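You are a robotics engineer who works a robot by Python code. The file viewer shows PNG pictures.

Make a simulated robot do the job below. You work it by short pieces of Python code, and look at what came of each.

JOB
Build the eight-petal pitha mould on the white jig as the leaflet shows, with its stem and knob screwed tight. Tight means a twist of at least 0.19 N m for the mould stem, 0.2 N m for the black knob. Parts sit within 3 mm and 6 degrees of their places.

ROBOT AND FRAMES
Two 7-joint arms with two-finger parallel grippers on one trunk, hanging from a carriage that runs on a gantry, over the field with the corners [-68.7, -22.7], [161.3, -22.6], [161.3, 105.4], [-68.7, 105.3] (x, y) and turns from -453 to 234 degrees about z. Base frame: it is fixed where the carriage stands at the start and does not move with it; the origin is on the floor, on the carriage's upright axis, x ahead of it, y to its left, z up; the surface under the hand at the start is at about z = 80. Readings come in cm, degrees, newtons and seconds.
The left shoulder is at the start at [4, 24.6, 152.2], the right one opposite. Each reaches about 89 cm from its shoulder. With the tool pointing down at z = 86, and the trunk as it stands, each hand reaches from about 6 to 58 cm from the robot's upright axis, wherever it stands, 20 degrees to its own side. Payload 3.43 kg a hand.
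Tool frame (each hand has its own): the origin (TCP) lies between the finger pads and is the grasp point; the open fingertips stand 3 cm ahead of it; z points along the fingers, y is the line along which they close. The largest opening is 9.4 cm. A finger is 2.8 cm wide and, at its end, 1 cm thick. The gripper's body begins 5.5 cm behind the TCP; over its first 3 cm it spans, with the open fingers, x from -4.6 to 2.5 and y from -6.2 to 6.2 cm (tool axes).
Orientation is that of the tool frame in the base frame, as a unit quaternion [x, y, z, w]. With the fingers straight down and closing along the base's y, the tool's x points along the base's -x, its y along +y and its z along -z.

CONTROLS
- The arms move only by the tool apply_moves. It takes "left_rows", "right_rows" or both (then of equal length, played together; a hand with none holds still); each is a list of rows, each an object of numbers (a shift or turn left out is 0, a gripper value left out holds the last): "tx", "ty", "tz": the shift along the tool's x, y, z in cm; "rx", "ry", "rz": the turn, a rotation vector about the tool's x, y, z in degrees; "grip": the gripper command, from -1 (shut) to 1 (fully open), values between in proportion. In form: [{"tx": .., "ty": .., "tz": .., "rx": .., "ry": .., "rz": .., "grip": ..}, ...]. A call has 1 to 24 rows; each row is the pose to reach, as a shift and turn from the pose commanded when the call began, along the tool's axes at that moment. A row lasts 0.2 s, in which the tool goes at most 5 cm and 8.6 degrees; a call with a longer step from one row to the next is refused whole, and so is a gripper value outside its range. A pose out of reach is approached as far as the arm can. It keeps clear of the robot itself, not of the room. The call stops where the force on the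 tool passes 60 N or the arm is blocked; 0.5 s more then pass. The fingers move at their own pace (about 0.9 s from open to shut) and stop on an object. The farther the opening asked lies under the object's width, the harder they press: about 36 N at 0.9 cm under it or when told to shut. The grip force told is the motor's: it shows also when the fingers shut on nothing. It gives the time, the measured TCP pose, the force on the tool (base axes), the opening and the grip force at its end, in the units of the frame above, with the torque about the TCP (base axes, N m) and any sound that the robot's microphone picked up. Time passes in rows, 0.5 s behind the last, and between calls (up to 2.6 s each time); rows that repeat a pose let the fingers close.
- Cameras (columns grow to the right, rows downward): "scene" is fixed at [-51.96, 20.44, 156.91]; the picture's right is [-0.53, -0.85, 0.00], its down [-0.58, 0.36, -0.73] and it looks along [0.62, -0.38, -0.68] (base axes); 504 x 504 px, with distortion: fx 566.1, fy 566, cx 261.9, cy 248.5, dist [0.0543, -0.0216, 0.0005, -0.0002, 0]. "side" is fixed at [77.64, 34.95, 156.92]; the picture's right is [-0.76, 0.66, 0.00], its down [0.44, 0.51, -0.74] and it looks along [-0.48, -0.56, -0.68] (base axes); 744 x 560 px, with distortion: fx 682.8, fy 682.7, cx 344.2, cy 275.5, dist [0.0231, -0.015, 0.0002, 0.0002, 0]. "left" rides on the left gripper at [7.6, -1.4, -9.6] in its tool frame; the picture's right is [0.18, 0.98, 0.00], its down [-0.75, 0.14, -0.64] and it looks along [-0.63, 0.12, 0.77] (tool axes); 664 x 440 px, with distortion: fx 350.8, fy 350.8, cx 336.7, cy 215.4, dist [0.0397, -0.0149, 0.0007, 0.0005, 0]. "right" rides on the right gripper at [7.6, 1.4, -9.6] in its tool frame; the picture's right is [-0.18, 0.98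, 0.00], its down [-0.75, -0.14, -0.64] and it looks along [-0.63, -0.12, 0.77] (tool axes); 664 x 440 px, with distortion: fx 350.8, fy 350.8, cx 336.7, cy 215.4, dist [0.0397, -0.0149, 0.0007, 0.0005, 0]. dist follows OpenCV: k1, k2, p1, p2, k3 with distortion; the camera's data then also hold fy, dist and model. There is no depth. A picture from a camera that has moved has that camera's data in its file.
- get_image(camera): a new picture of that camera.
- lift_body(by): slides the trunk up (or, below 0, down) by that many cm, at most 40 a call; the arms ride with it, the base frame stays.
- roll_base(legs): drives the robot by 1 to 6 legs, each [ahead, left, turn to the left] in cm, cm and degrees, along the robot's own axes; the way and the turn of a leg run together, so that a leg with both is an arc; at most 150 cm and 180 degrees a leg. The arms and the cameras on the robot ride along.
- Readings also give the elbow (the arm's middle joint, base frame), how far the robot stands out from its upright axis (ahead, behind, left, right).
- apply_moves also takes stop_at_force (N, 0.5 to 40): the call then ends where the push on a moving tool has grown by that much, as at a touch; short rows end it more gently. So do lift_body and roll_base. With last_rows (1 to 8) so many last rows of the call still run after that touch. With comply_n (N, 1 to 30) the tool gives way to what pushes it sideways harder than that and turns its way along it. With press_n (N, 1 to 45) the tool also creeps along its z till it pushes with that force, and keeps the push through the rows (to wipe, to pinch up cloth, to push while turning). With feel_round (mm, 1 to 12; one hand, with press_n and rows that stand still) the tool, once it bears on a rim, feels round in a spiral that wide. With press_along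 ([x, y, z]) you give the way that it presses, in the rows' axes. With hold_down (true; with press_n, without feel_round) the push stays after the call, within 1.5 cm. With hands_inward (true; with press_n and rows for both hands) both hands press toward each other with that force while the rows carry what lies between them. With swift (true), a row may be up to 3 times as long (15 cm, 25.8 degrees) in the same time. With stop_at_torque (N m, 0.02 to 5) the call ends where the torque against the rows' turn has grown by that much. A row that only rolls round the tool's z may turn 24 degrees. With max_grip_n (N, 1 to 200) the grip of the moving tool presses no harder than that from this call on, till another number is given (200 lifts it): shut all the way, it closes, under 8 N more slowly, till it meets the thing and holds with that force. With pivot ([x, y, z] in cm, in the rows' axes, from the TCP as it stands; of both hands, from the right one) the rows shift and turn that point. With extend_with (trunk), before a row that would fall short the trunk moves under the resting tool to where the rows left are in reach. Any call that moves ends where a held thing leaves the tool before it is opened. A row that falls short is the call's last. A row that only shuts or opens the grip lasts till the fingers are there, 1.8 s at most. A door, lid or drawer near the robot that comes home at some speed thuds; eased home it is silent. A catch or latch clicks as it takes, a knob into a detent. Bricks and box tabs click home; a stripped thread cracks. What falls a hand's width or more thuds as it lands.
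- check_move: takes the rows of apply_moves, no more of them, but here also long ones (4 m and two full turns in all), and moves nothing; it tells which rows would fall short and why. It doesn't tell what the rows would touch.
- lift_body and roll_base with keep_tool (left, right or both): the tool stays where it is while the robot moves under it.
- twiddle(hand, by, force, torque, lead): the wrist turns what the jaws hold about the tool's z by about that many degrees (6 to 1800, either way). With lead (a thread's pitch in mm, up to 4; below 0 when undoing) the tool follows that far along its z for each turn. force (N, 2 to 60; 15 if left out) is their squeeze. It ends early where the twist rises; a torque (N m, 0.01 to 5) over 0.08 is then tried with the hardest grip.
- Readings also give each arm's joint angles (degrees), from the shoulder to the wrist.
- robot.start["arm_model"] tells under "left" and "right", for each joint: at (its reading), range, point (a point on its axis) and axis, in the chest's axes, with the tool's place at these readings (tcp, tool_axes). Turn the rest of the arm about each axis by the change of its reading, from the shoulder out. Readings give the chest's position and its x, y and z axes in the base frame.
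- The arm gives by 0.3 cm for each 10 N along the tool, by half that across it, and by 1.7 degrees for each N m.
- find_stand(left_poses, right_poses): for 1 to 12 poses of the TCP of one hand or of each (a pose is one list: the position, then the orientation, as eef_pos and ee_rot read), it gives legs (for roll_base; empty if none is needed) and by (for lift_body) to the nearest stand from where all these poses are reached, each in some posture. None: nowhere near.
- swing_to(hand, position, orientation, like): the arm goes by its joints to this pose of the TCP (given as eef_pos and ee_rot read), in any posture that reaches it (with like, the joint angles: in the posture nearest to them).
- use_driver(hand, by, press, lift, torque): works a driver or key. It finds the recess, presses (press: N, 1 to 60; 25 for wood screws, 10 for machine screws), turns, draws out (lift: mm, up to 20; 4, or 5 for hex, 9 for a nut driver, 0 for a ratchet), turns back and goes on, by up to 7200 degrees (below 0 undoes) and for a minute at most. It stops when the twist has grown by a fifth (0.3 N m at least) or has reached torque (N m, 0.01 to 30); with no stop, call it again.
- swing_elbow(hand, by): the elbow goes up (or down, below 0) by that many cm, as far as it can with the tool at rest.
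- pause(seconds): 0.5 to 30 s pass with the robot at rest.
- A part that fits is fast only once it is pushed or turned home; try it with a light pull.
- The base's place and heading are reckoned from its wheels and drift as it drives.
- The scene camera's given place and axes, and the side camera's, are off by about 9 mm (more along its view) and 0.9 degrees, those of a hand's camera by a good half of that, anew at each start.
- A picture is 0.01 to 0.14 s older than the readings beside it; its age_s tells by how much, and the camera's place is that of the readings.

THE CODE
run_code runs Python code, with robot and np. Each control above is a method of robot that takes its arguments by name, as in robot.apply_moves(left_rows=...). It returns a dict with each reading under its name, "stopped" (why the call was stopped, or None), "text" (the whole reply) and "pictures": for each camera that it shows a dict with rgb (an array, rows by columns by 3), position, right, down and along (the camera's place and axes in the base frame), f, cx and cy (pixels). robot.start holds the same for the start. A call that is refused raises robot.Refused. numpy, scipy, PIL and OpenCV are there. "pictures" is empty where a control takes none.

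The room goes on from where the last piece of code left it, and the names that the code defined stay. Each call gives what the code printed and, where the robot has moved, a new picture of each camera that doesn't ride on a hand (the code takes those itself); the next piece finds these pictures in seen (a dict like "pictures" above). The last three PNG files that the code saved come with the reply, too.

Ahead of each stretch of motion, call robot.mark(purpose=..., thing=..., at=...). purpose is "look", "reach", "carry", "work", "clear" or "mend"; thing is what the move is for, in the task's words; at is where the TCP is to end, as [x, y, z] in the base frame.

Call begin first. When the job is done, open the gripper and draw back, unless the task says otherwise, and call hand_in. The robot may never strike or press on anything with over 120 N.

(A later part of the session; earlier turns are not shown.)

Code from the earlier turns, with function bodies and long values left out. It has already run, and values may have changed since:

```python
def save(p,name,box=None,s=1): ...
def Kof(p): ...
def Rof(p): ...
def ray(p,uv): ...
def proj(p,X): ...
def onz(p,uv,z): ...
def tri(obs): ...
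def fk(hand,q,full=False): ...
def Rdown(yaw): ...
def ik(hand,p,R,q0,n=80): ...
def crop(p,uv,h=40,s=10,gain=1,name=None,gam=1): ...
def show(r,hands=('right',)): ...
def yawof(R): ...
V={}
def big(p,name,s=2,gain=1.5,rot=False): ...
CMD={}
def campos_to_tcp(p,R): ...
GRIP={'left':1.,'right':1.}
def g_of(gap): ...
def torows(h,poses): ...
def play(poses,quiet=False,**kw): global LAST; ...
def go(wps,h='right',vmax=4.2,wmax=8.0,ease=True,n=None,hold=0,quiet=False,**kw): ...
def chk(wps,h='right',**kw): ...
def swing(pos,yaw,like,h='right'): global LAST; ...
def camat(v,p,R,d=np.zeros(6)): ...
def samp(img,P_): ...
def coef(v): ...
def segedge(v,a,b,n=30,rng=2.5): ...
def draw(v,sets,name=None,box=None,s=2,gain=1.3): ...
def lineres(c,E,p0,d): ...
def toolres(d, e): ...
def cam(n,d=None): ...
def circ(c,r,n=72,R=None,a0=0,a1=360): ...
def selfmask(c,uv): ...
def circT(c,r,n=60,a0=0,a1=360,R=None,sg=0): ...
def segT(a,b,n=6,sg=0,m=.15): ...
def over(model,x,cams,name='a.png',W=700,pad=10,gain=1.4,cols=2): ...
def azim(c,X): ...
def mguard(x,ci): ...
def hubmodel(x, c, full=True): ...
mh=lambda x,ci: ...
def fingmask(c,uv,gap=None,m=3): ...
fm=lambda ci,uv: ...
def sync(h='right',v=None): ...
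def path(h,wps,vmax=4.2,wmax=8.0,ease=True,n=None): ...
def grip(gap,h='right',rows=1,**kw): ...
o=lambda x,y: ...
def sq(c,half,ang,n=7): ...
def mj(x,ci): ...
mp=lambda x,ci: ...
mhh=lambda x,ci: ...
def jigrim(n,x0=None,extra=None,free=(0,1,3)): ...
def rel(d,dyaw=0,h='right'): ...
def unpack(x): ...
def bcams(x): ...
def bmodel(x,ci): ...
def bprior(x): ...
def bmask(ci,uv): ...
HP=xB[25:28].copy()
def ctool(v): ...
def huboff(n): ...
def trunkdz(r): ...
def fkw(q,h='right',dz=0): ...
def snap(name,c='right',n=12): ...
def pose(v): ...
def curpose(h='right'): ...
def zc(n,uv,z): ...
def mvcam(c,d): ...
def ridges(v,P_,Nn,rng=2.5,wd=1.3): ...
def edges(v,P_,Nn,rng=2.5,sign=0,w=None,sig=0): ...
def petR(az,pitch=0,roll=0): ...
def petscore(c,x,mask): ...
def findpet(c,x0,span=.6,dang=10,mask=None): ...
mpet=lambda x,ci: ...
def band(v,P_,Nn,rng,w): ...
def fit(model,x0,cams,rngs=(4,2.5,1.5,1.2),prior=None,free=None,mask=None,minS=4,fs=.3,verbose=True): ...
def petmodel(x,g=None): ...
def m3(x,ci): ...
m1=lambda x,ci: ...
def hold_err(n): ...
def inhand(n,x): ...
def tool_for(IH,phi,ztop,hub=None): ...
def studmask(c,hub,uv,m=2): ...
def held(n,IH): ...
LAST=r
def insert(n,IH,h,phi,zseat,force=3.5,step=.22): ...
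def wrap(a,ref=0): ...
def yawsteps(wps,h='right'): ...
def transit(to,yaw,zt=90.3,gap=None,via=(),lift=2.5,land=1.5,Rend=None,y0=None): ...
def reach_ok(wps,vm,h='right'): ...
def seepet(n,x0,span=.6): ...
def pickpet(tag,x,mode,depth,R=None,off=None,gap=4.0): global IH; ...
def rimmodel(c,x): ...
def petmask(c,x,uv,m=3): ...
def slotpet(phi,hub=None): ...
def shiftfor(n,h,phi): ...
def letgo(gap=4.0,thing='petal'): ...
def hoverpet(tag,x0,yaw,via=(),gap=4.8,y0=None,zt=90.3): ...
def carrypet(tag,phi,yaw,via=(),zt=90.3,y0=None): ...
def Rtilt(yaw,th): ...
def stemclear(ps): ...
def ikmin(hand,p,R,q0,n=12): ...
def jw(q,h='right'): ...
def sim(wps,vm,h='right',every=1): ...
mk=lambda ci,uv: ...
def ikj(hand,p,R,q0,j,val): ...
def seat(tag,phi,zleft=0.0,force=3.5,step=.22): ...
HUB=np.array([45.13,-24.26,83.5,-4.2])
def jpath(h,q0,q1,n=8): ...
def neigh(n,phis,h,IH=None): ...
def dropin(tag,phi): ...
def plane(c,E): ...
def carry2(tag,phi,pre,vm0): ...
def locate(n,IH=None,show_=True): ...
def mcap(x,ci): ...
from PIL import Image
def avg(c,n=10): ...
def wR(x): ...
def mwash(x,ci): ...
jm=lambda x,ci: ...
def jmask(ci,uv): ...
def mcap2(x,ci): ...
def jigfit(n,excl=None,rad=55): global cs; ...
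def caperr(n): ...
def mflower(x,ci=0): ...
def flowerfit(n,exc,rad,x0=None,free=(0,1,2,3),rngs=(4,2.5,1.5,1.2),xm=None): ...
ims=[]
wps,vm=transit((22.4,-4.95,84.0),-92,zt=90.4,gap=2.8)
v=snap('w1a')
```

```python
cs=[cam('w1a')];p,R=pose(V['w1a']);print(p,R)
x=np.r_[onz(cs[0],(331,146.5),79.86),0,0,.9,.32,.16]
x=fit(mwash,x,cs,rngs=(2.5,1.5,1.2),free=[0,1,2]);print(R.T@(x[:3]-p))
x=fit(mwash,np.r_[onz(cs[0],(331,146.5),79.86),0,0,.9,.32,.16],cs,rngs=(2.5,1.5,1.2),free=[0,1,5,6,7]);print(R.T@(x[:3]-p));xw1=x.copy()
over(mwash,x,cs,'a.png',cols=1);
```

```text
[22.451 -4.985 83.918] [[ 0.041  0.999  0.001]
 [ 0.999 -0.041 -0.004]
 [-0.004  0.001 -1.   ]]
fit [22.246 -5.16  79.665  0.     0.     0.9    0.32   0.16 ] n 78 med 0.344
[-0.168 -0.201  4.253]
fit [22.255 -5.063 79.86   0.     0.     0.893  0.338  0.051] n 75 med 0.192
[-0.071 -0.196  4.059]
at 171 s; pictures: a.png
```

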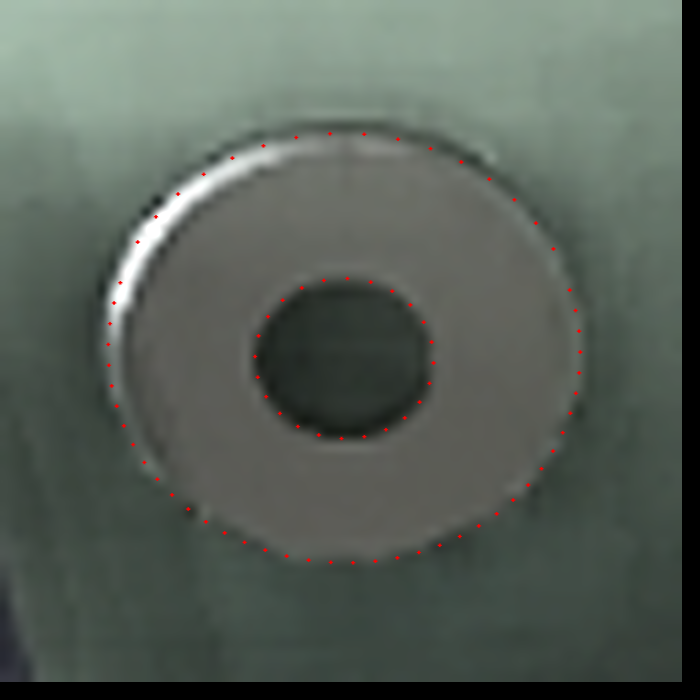

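```python
sync('right','w1a');CMD['right'][1]=Rdown(-92)
go([((22.27,-5.08,83.4),None,2.4),((22.27,-5.08,82.8),None,2.4)],vmax=[.3,.12],ease=False,stop_at_force=2.5)
print(curpose())
v=snap('w1b');crop(v,(334,150),70,6,1.5,'a.png');
```

```text
t=172.9 stopped=stopped in row 7 (right hand): the force on the tool changed by as much as was asked; the commanded pose now lies on the row's line, as far along as the tool got
 right pos=[22.21, -5.15, 83.09] yaw=-91.94 z=[ 0.003 -0.003 -1.   ] F=[-0.2, 0.8, 1.0] T=[-0.01, -0.01, -0.02] gap=2.4 gf=0.1 q=[-17.1, 24.0, -48.8, 102.5, -6.2, -73.2, 90.3] 
  ["right joints allow a turn about the tool's z of: [150.0, -360.0]", 'stops so far: 1, the hardest at 66 N', "stopped in row 7 (right hand): the force on the tool changed by as much as was asked; the commanded pose now lies on the row's line, as far along as the tool got"]
  cmd [22.21 -5.15 83.09] err [0. 0. 0.] trunk [-61.8, 16.3]
(array([22.202, -5.115, 83.077]), array([[ 0.034,  0.999,  0.002],
       [ 0.999, -0.034, -0.003],
       [-0.003,  0.002, -1.   ]]))
at 173 s; pictures: scene, side, a.png
```

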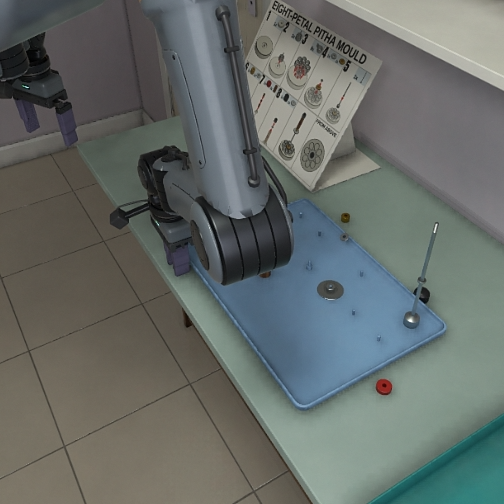

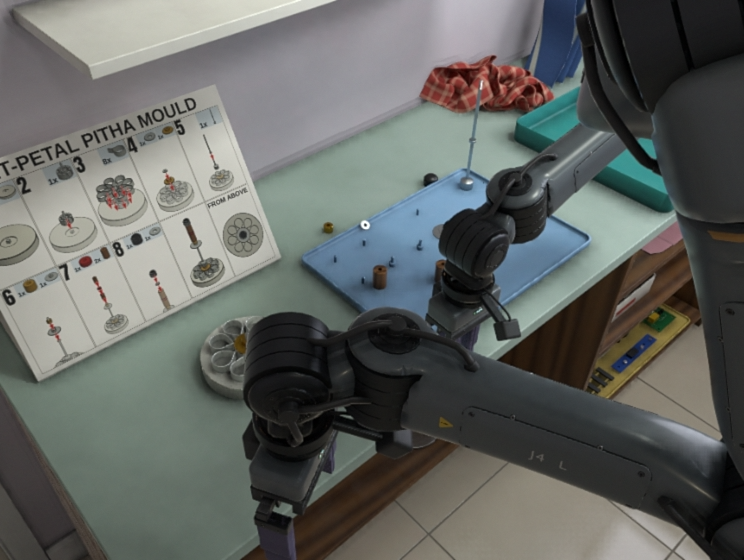

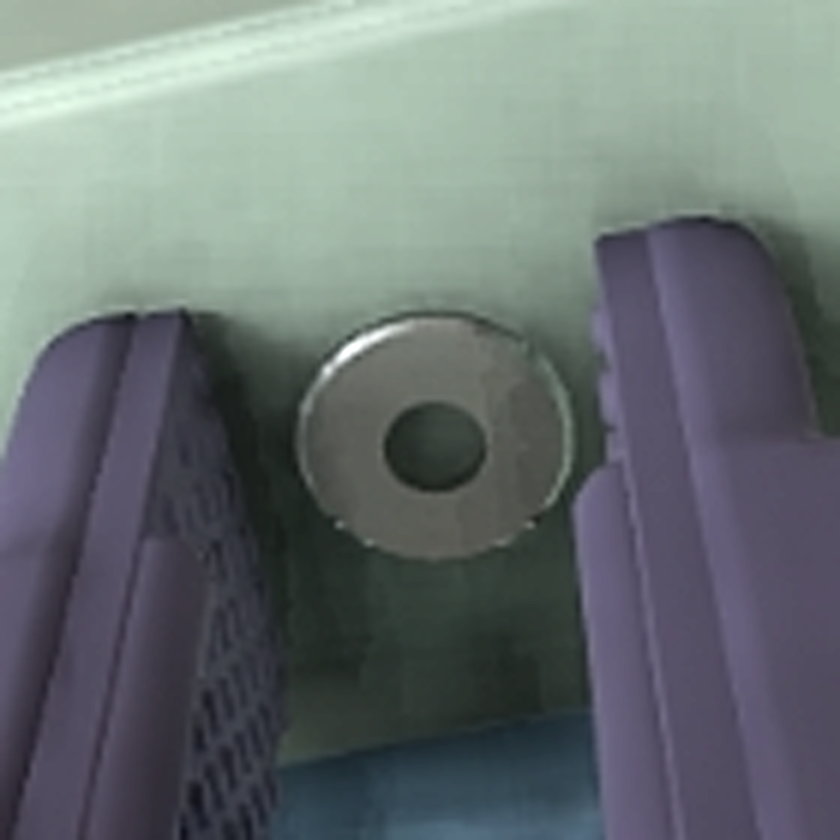

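```python
p,R=CMD['right']
play({'right':[(p,R,GRIP['right']),(p,R,-1),(p,R,-1)]},press_n=2,max_grip_n=14)
v=snap('w1c');crop(v,(334,150),70,6,1.5,'a.png');print(curpose())
```

```text
t=174.8 stopped=None
 right pos=[22.18, -5.16, 83.08] yaw=-91.94 z=[ 0.  0. -1.] F=[-1.2, -0.8, 3.8] T=[0.06, 0.04, 0.03] gap=1.63 gf=13.2 q=[-17.3, 23.9, -48.5, 102.5, -6.4, -73.2, 90.2] 
  ["right joints allow a turn about the tool's z of: [150.0, -360.0]", 'stops so far: 1, the hardest at 66 N']
  cmd [22.18 -5.16 83.08] err [0. 0. 0.] trunk [-61.8, 16.3]
(array([22.162, -5.099, 83.065]), array([[ 0.034,  0.999,  0.   ],
       [ 0.999, -0.034, -0.   ],
       [-0.   ,  0.   , -1.   ]]))
at 175 s; pictures: scene, side, a.png
```

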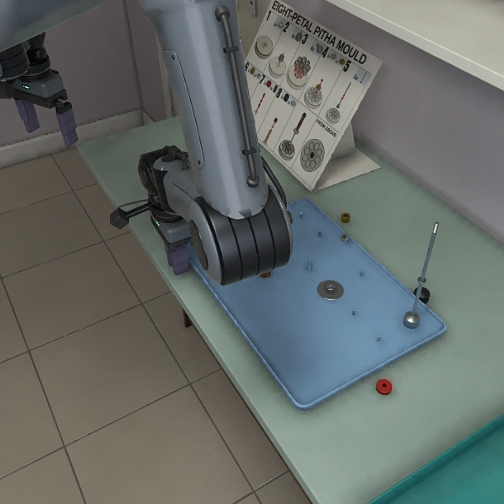

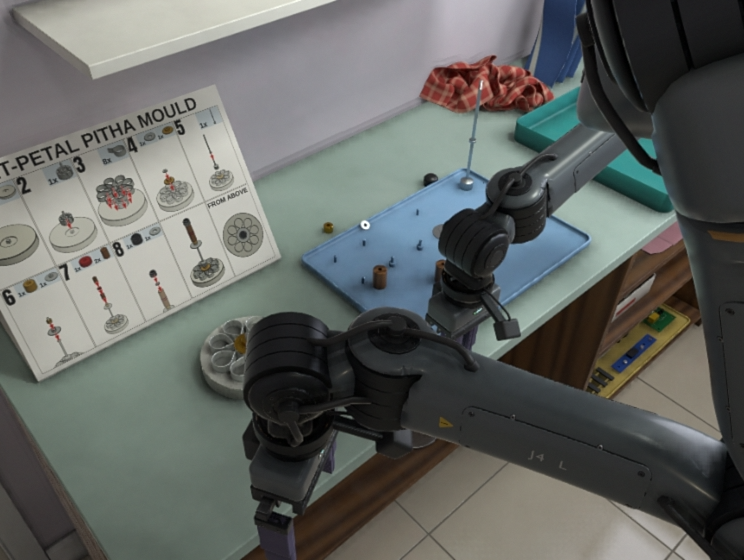

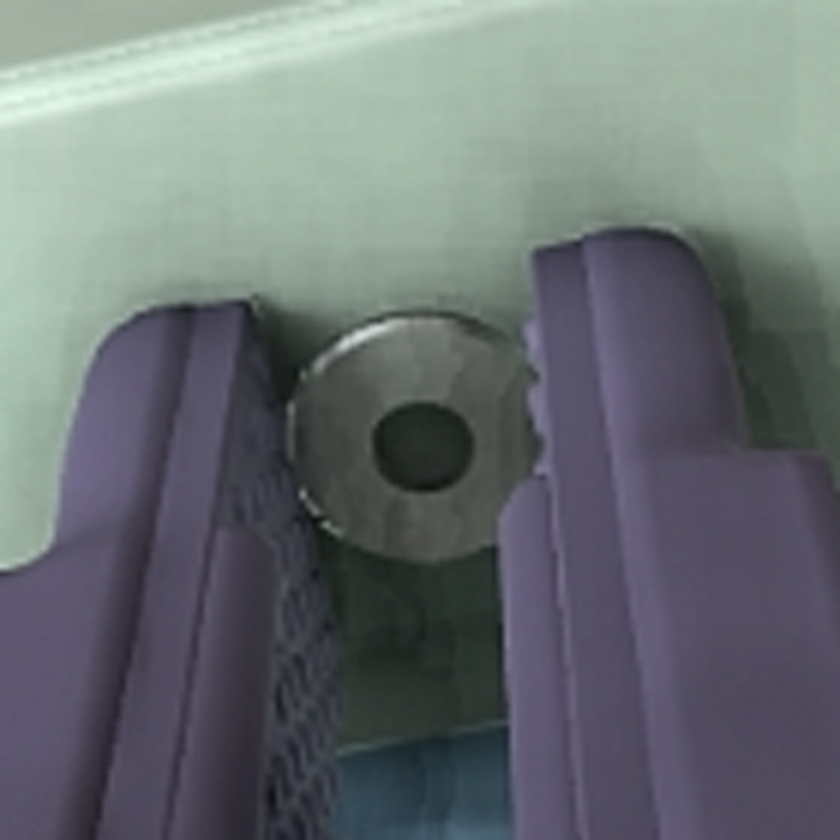

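```python
robot.mark(purpose='carry',thing='washer',at=[45.05,-24.28,88.2])
go([rel([0,0,1.0]),rel([.4,-.5,2.4])],vmax=[.6,1.2])
v=snap('w1d');crop(v,(334,150),70,6,1.5,'a.png');
for n in('w1c','w1d'):
    cs=[cam(n)];p,R=pose(V[n])
    x=np.r_[p+R@[0,0,3.17],0,0,.895,.335,.05]
    x=fit(mwash,x,cs,rngs=(4,2.5,1.5,1.2),free=[0,1],mask=lambda ci,uv:fingmask(cs[ci],uv,m=2));print(R.T@(x[:3]-p))
over(mwash,x,cs,'b.png',cols=1);
```

```text
t=176.1 stopped=None
 right pos=[22.61, -5.57, 85.37] yaw=-91.94 z=[ 0.  0. -1.] F=[-0.1, -0.9, -0.2] T=[0.01, -0.01, 0.04] gap=1.63 gf=13.4 q=[-18.5, 23.5, -46.4, 106.6, -7.4, -76.9, 89.3] 
  ["right joints allow a turn about the tool's z of: [160.0, -360.0]", 'stops so far: 1, the hardest at 66 N']
  cmd [22.58 -5.66 85.48] err [ 0.03  0.09 -0.11] trunk [-61.8, 16.3]
fit [22.113 -5.085 79.842  0.     0.     0.895  0.335  0.05 ] n 49 med 0.171
[ 0.045 -0.043  3.17 ]
fit [22.574 -5.515 82.158  0.     0.     0.895  0.335  0.05 ] n 39 med 0.327
[ 0.042 -0.035  3.17 ]
at 176 s; pictures: scene, side, a.png, b.png
```

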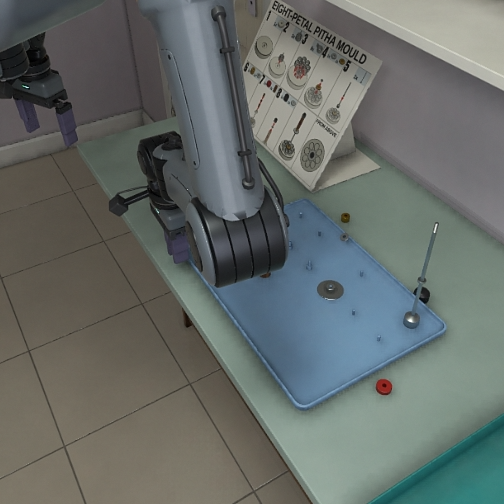

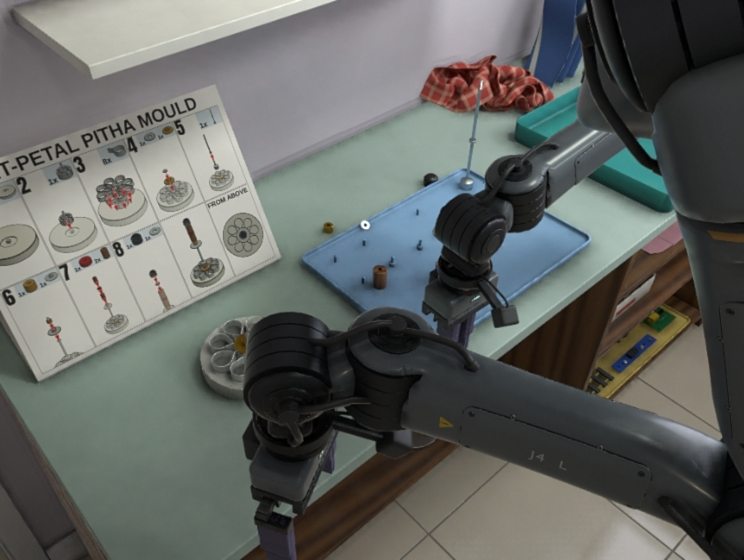

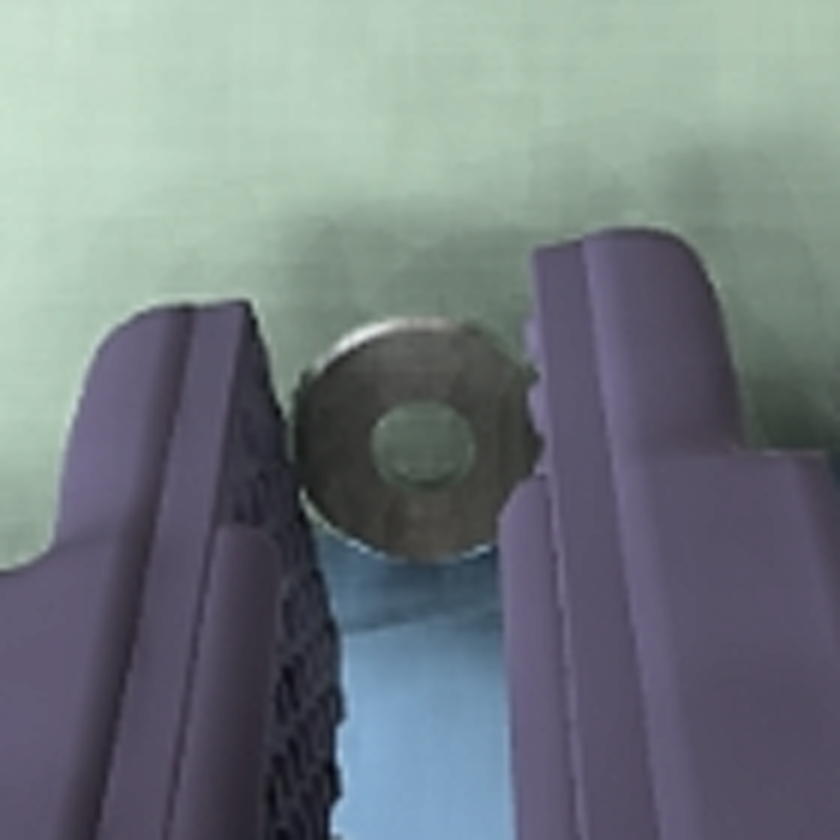

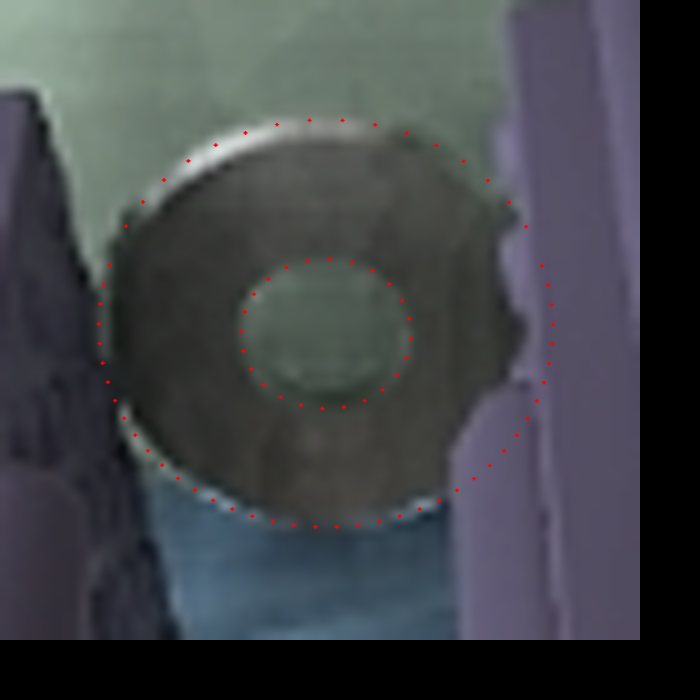

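```python
WT=np.array([.043,-.04,3.17])
wps=[((25,-7.7,88.3),-95,None),((30,-12,90),-102,None),((42.8,-22.5,90.4),-118,None),((44.7,-24.05,90.15),-120,None),((45.05,-24.32,89.65),-120,None)];vm=[3,4,4,2.2,1.0]
if reach_ok(wps,vm):
    go(wps,vmax=vm)
    v=snap('w1e');crop(v,(334,130),110,4,1.6,'a.png')
    p,R=pose(v);f=flowerfit('w1e',p+R@[0,0,4.5],55);print(p,R[:,2],p+R@WT, f[:2]-(p+R@WT)[:2])
```

```text
11 every row is in reach
t=178.5 stopped=None
 right pos=[45.07, -24.22, 89.69] yaw=-120.00 z=[-0.002 -0.004 -1.   ] F=[0.3, -0.4, 0.0] T=[0.0, 0.02, -0.02] gap=1.63 gf=13.4 q=[13.8, -8.7, -32.3, 68.8, 1.6, -85.0, 91.1] 
  ["right joints allow a turn about the tool's z of: [10.0, -360.0]", 'stops so far: 1, the hardest at 66 N']
  cmd [ 45.05 -24.32  89.65] err [0.02 0.1  0.04] trunk [-61.8, 16.3]
fit [ 44.992 -24.319  82.197   2.3  ] n 141 med 0.119
fit [ 45.023 -24.264  83.623  -4.371] n 233 med 0.385
[ 45.143 -24.22   89.634] [-0.003 -0.005 -1.   ] [ 45.119 -24.177  86.464] [-0.096 -0.087]
at 179 s; pictures: scene, side, a.png
```

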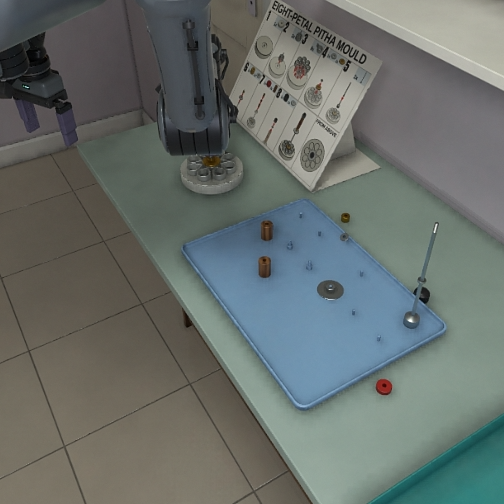

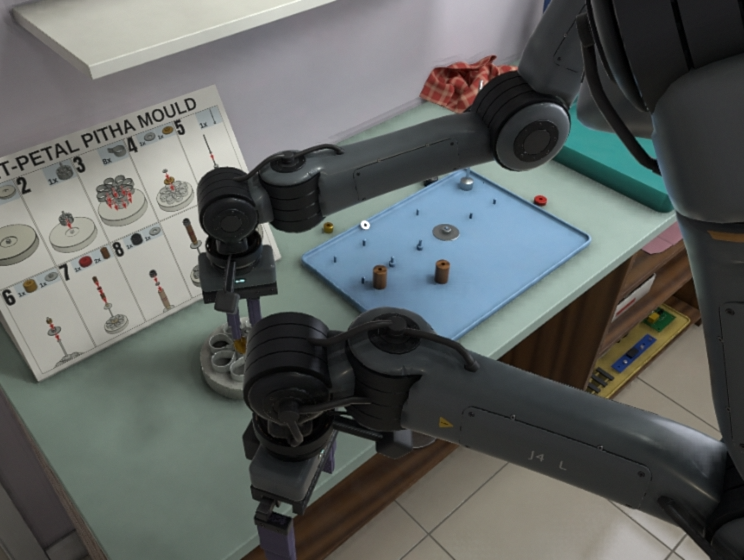

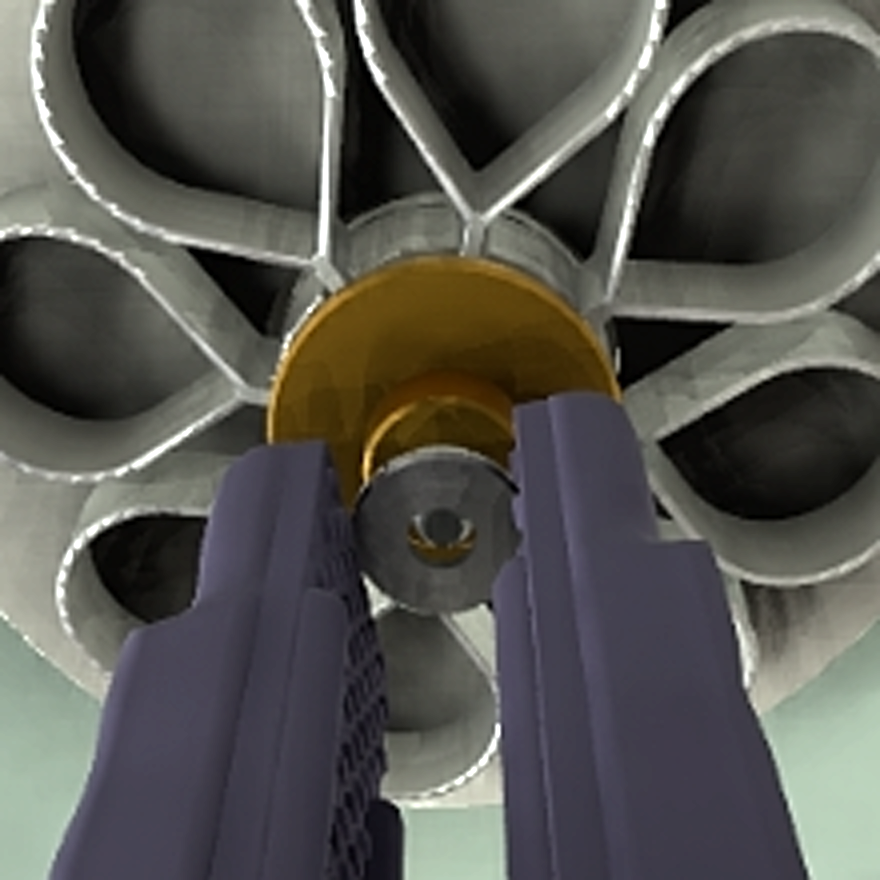

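```python
def studtop(n,x0,free=(0,1),a0=100,a1=260):
    c=cam(n);a=azim(c,x0)
    m=lambda x,ci:[circT(x[:3],x[3],24,a+a0-50,a+a1+50)]
    x=fit(m,np.r_[x0,.19],[c],rngs=(2,1.5,1.2),free=list(free)+[3],minS=2);return x,m
# stud height from the picture of the bare cap
c=cam('c6');f6=flowerfit('c6',np.array([45.05,-24.28,84.]),50)
for uv in [(224+441/4-.4,20+627/4-.4)]:
    d=ray(c,uv);t=((f6[:2]-c['position'][:2])@d[:2])/(d[:2]@d[:2]);print('stud top',c['position']+t*d,(c['position']+t*d)[2]-f6[2])
c=cam('w1e');p,R=pose(V['w1e'])
uv=(224+441/4-.4,20+526/4-.4);d=ray(c,uv);t=((f[:2]-c['position'][:2])@d[:2])/(d[:2]@d[:2]);print('stud top',c['position']+t*d,(c['position']+t*d)[2]-f[2])
cs=[c];x=fit(mwash,np.r_[p+R@WT,0,0,.895,.335,.05],cs,rngs=(2.5,1.5,1.2),free=[0,1],mask=lambda ci,uv:fingmask(cs[ci],uv,m=2));print(R.T@(x[:3]-p))
draw(c,[proj(c,circT((f[0],f[1],f[2]+2.35),.19,16)[0]),proj(c,np.vstack([k[0] for k in mwash(x,0)]))],'a.png',(304,120,364,180),14,1.8);
```

```text
fit [ 45.009 -24.298  82.184   2.3  ] n 132 med 0.165
fit [ 45.048 -24.284  83.546  -3.875] n 222 med 0.323
stud top [ 45.049 -24.285  85.903] 2.3573819372274016
stud top [ 45.031 -24.271  86.01 ] 2.3870680892973297
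fit [ 45.108 -24.182  86.464   0.      0.      0.895   0.335   0.05 ] n 41 med 0.258
[ 0.034 -0.047  3.17 ]
at 179 s; pictures: a.png
```

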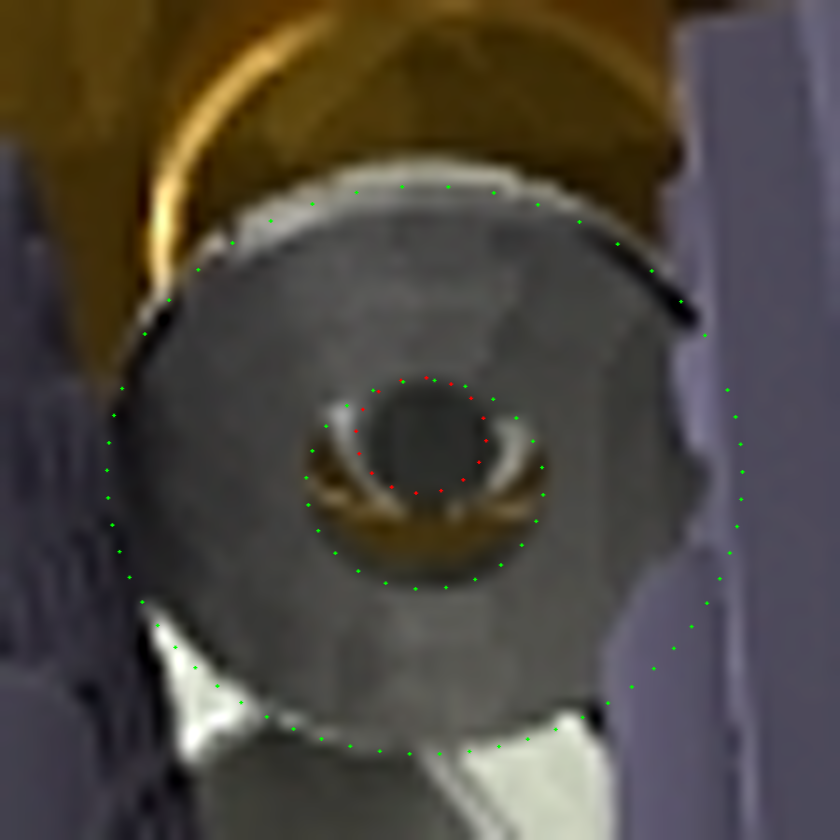

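```python
go([rel([-.07,-.085,-.12]),rel([-.07,-.085,-.6]),rel([-.07,-.085,-1.35])],vmax=[.09,.16,.25],ease=False,stop_at_force=2.5)
v=snap('w1f');crop(v,(334,140),60,7,1.6,'a.png');print(pose(v)[0])
```

```text
t=180.6 stopped=None
 right pos=[44.96, -24.33, 88.22] yaw=-120.00 z=[-0.001 -0.005 -1.   ] F=[-0.1, 0.4, -0.2] T=[0.03, 0.01, 0.02] gap=1.63 gf=13.0 q=[14.1, -8.8, -32.0, 66.2, 1.6, -82.6, 90.8] 
  ["right joints allow a turn about the tool's z of: [10.0, -360.0]", 'stops so far: 1, the hardest at 66 N']
  cmd [ 44.98  -24.405  88.3  ] err [-0.02   0.075 -0.08 ] trunk [-61.8, 16.3]
[ 44.991 -24.362  88.239]
at 181 s; pictures: scene, side, a.png
```

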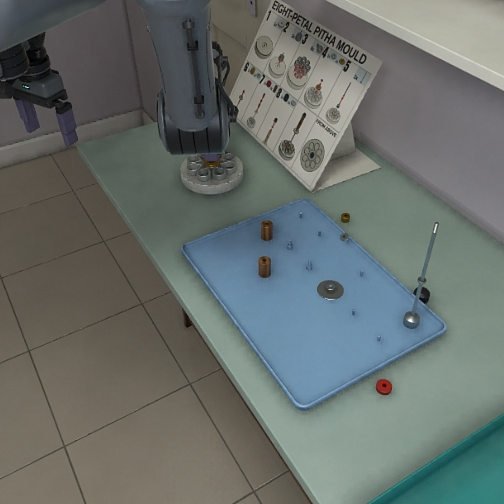

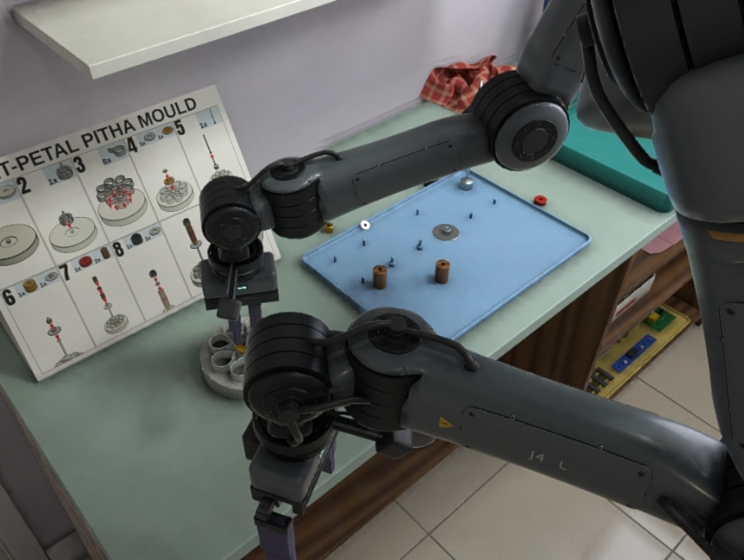

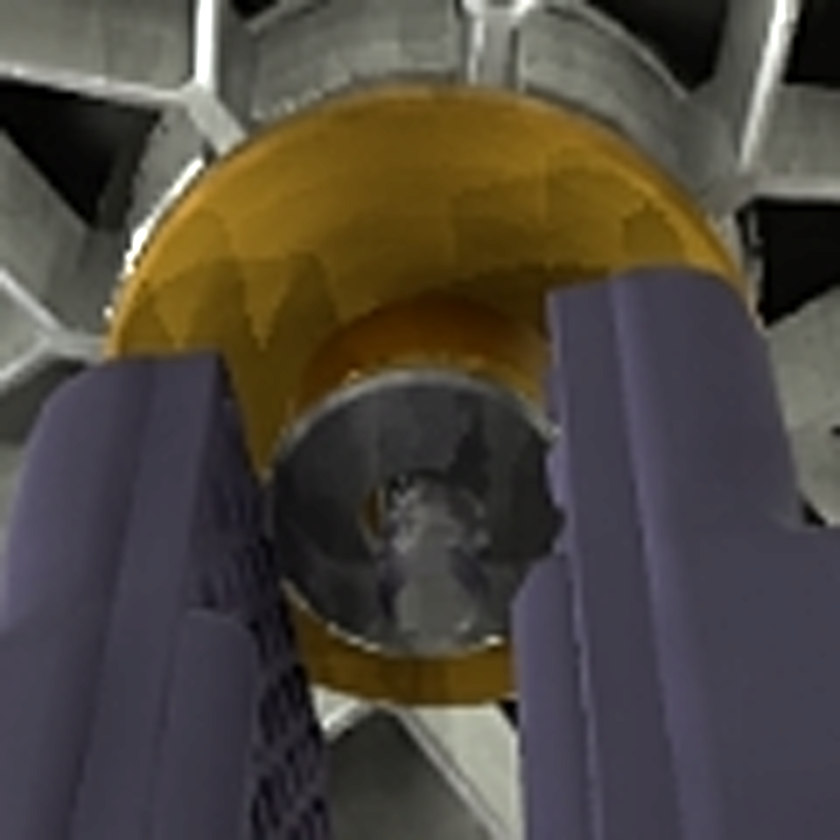

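```python
letgo(3.0,'washer')
v=snap('w1g');crop(v,(334,140),60,7,1.6,'a.png')
am=robot.start['arm_model']['right'];print([ (j['range']) for j in am['joints']] if 'joints' in am else am)
def ikat(p,yaw,dz,q0):
    R=Rdown(yaw) if np.isscalar(yaw) else yaw
    q=ikmin('right',np.array(p,float)-[0,0,dz],R,q0,40);pp,RR=fkw(q,'right',trunkdz(LAST));return q.round(0),round(float(np.linalg.norm(pp+[0,0,dz]-p)),2)
qj=LAST['right_joint angles'];qc=[3.0,4.8,24.1,75.4,-17.9,-79.9,52.6]
for dz in(6,9,12):
    print('dz',dz)
    for nm,p,y,q in[('top',(45,-24.3,113),-120,qj),('screw',(45,-24.3,104),-120,qj),('low',(45,-24.3,99),-120,qj),('ferr',(16.85,-40.4,83.2),-120,qc),('knob',(-7.5,-38.6,83.5),-180,qc),('ring',(-18.4,-20.8,83.1),-180,qc),('w2',(11.8,-34.2,83.6),Rtilt(-90,-35),qc)]:
        print('  ',nm,*ikat(p,y,dz,q))
print(Rtilt(-90,-35))
```

```text
{'at': [-27.9, 11.47, -7.49, 123.66, 56.53, -97.83, -44.23], 'range': [[-66.0, 170.0], [-23.0, 147.0], [-147.0, 147.0], [2.0, 144.0], [-84.0, 84.0], [-115.0, 115.0], [-172.0, 172.0]], 'point': [[4.0, -17.32, 0.0], [4.0, -24.62, 0.0], [-0.66, -26.64, -8.8], [-8.84, -30.96, -30.86], [19.02, -25.12, -31.84], [24.57, -30.52, -30.78], [24.56, -30.52, -36.28]], 'axis': [[0.0, -1.0, 0.0], [-0.8837, 0.0, 0.468], [-0.4586, -0.1989, -0.8661], [0.2075, -0.9717, 0.1132], [0.0972, -0.0947, -0.9907], [-0.6976, -0.7165, 0.0001], [-0.0005, 0.0004, -1.0]], 'slides': [False, False, False, False, False, False, False], 'tcp': [24.56, -30.52, -49.78], 'tool_axes': [[-1.0, 0.0, 0.0005], [0.0, 1.0, 0.0004], [-0.0005, 0.0004, -1.0]]}
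dz 6
   top [  16.   -9.  -32.   94.    2. -112.   91.] 0.0
   screw [ 13.  -8. -32.  83.   2. -99.  91.] 0.0
   low [ 13.  -8. -32.  75.   2. -91.  91.] 0.0
   ferr [ 11.   5.   6.  54.  -8. -65.  60.] 0.0
   knob [  4.   3.  45.  63.   1. -68.  74.] 0.0
   ring [-10.  -8.  69.  79. -17. -66.  66.] 0.0
   w2 [-14.  16. -20.  77.  23. -34.  38.] 0.0
dz 9
   top [  14.   -9.  -32.   91.    2. -108.   91.] 0.0
   screw [ 13.  -8. -32.  79.   2. -94.  91.] 0.0
   low [ 13.  -9. -32.  70.   2. -86.  91.] 0.0
   ferr [ 15.   5.   4.  43.  -7. -58.  60.] 0.0
   knob [  6.   6.  44.  53.   0. -62.  75.] 0.0
   ring [-12.  -5.  66.  71. -18. -61.  69.] 0.0
   w2 [-11.  14. -21.  68.  22. -30.  40.] 0.0
dz 12
   top [  14.   -8.  -32.   87.    2. -103.   91.] 0.0
   screw [ 13.  -8. -32.  74.   2. -89.  91.] 0.0
   low [ 15.  -9. -31.  63.   1. -80.  91.] 0.0
   ferr [ 24.   6.   2.  23.  -6. -47.  59.] 0.0
   knob [  9.   9.  43.  41.  -1. -54.  76.] 0.0
   ring [-11.  -1.  62.  61. -17. -54.  72.] 0.0
   w2 [ -7.  12. -23.  58.  21. -24.  43.] 0.0
[[-0.     1.     0.   ]
 [ 0.819  0.    -0.574]
 [-0.574  0.    -0.819]]
at 181 s; pictures: scene, side, a.png
```

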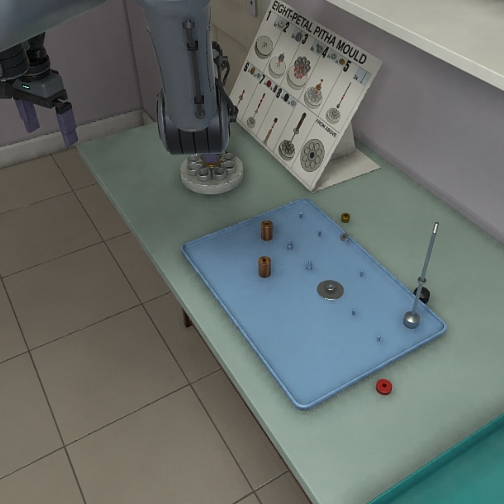

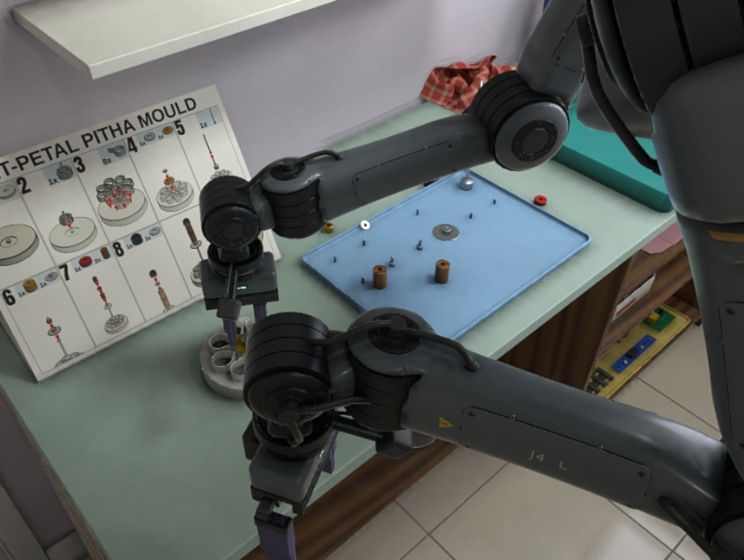

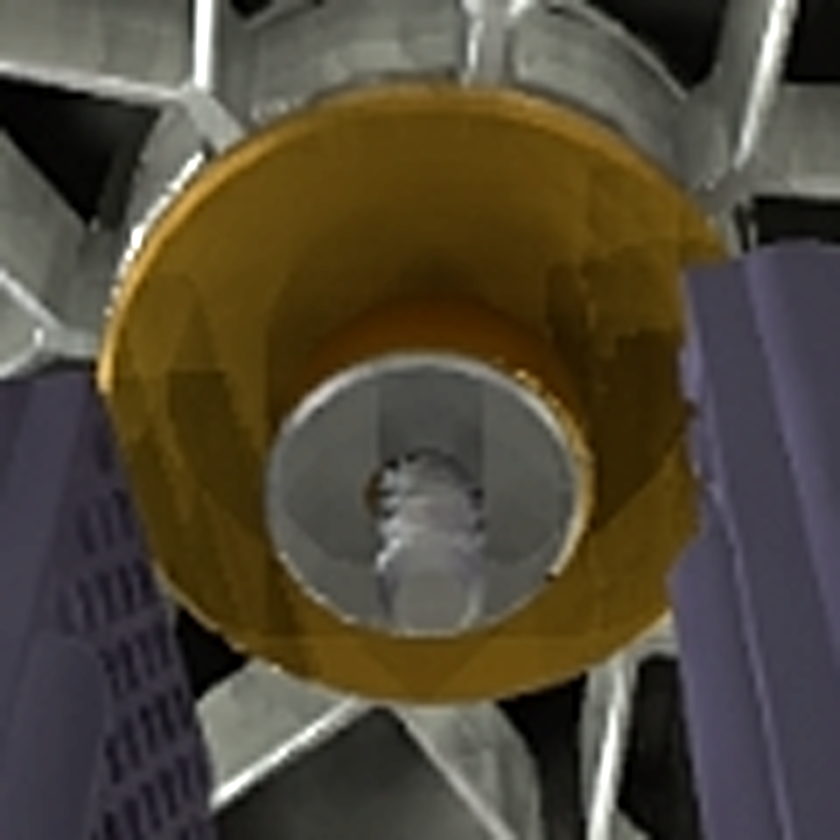

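```python
sc=avg('scene',16);sd=avg('side',16)
ims=[]
S0=np.array([-11.1,-32.58])
for n in V:
    v=V[n]
    if v.get('cam')!='right':continue
    c=cam(n);L=[]
    for z in(81,86,91,96,102):
        X=np.r_[S0,z];Y=(X-c['position'])@Rof(c)
        if Y[2]<3 or abs(Y[0]/Y[2])>1.1 or abs(Y[1]/Y[2])>.7:continue
        u=proj(c,X)
        if 5<u[0]<660 and 5<u[1]<435 and selfmask(c,u[None])[0]:L.append((z,u.round(),round(np.linalg.norm(Y))))
    if L:print(n,L)
a=np.array(Image.fromarray(sc['rgb']).crop((395,210,455,340)).resize((480,1040),Image.BICUBIC));b=np.array(Image.fromarray(sd['rgb']).crop((440,70,500,200)).resize((480,1040),Image.BICUBIC))
save(np.hstack([a,b]),'a.png')
```

```text
r1 [(81, array([87., 80.]), 38), (86, array([ 50., 104.]), 35)]
p6a [(81, array([223., 138.]), 18), (86, array([164., 132.]), 14), (91, array([ 19., 116.]), 10)]
p6x [(81, array([215., 172.]), 15), (86, array([136., 181.]), 11)]
p6b [(81, array([215., 171.]), 15), (86, array([137., 181.]), 11)]
p7a [(81, array([ 46., 189.]), 20)]
p7b [(81, array([ 29., 201.]), 19)]
c0 [(81, array([ 95., 310.]), 38)]
at 181 s; pictures: a.png
```

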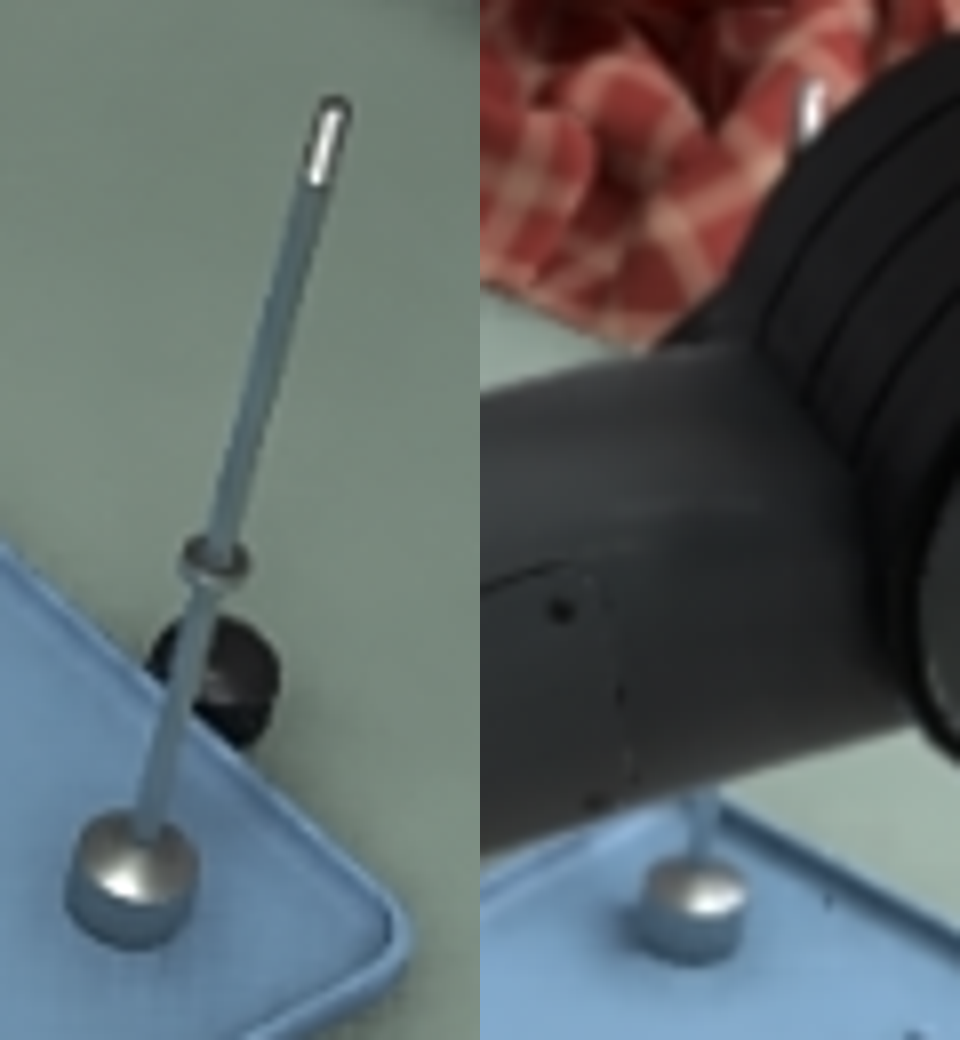

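```python
a=np.clip(V['p6a']['rgb'][70:200,0:290]*1.3,0,255).astype(np.uint8);b=np.clip(V['p6b']['rgb'][110:240,0:290]*1.3,0,255).astype(np.uint8)
save(np.vstack([a,b]),'a.png',s=4.5)
```

```text
at 181 s; pictures: a.png
```

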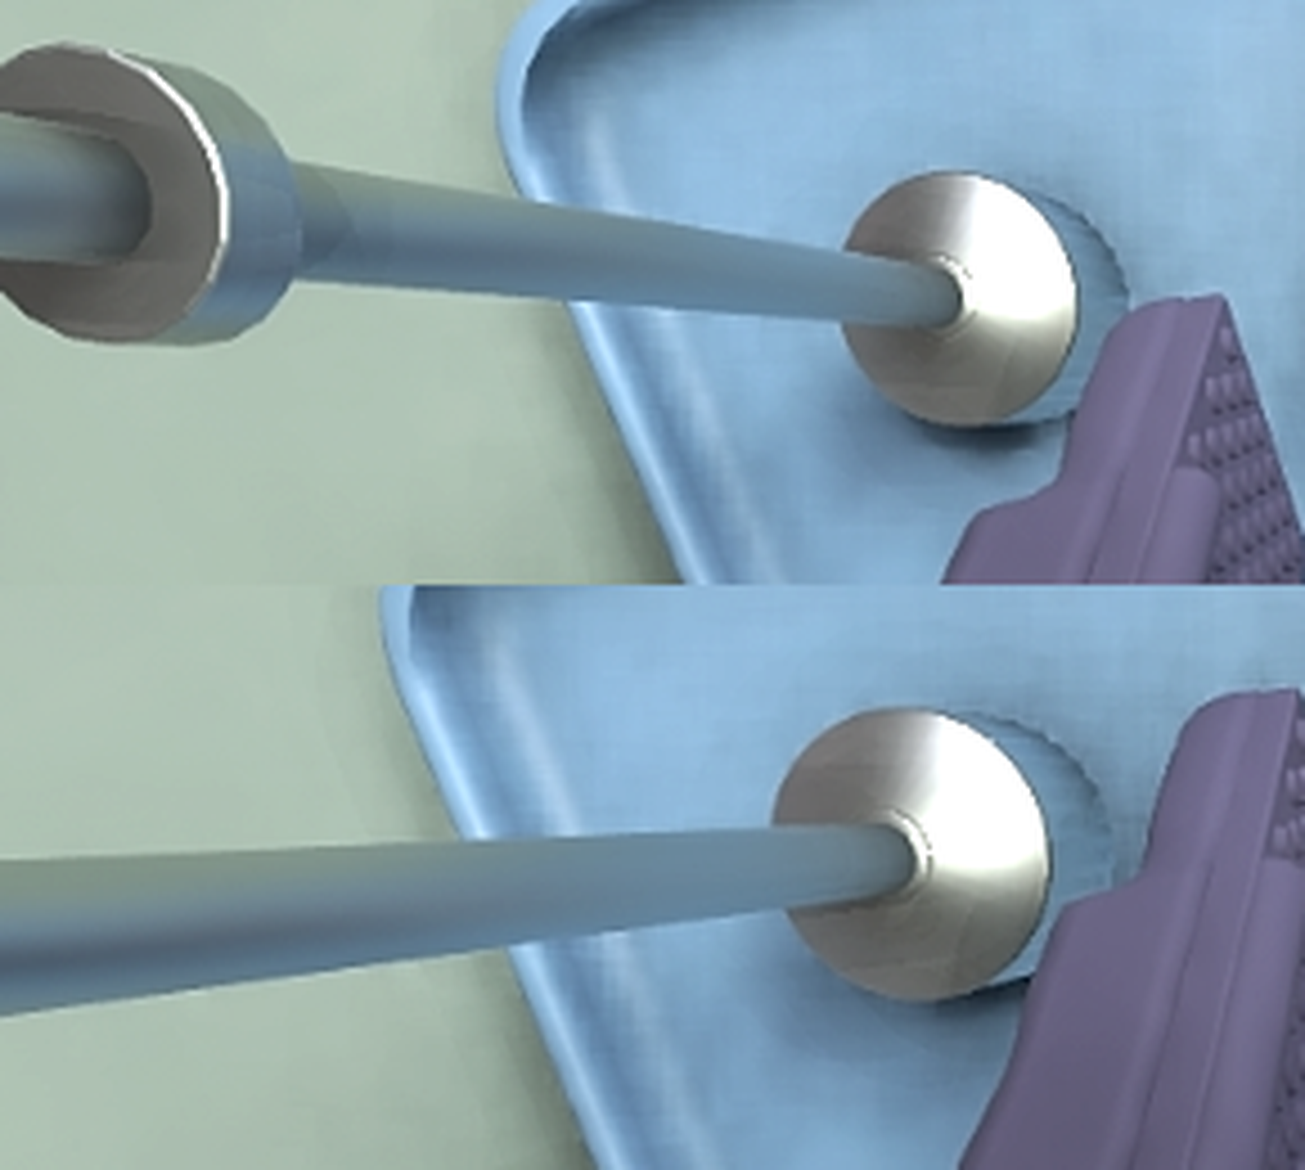

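```python
def rodsil(c,a,b,r,n=12,m=.05):
    a=np.array(a,float);b=np.array(b,float);u=(b-a)/np.linalg.norm(b-a);w=c['position']-a;w=w-u*(w@u);d=np.linalg.norm(w);w/=d;s=np.cross(u,w)
    k=r/d;return [segT(a+r*(k*w+sg*np.sqrt(1-k*k)*s),b+r*(k*w+sg*np.sqrt(1-k*k)*s),n,m=m) for sg in(1,-1)]
def mstem0(x,ci):
    c=cs[ci];a=azim(c,x);P=lambda z:(x[0],x[1],z)
    o=[circT(P(x[4]),x[3],40,a-150,a+150),circT(P(x[2]),x[3],16,a-60,a+60)]+rodsil(c,P(x[4]+1.2),P(x[5]-1.5),x[8],16)
    if ci==0:o+=[circT(P(x[5]),x[6],24,a-120,a+120),circT(P(x[5]-x[7]),x[6],16,a-60,a+60)]
    return o
cs=[cam('p6a'),cam('p6b')]
X,e=tri([(cs[0],(960/4.5,70+298/4.5)),(cs[1],(912/4.5,110+(855-585)/4.5))]);print(X,e)
x=np.array([-11.1,-32.58,80.3,1.2,81.8,91,.6,.4,.3])
x=fit(mstem0,x,cs,rngs=(6,4,2.5,1.5,1.2),mask=lambda ci,uv:fingmask(cs[ci],uv)&(uv[:,0]>2));xs0=x.copy()
save(np.vstack([draw(cs[0],[proj(cs[0],np.vstack([k[0] for k in mstem0(x,0)]))],None,(0,70,290,200),4),draw(cs[1],[proj(cs[1],np.vstack([k[0] for k in mstem0(x,1)]))],None,(0,110,290,240),4)]),'a.png')
```

```text
[-11.242 -32.785  81.59 ] [np.float64(0.014280681941654782), np.float64(0.01428068194164575)]
code115:4: RuntimeWarning: invalid value encountered in sqrt
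  k=r/d;return [segT(a+r*(k*w+sg*np.sqrt(1-k*k)*s),b+r*(k*w+sg*np.sqrt(1-k*k)*s),n,m=m) for sg in(1,-1)]
fit [-11.312 -32.942  79.641   1.273  81.361  90.599   0.659   0.445   0.306] n 179 med 0.174
at 181 s; pictures: a.png
```

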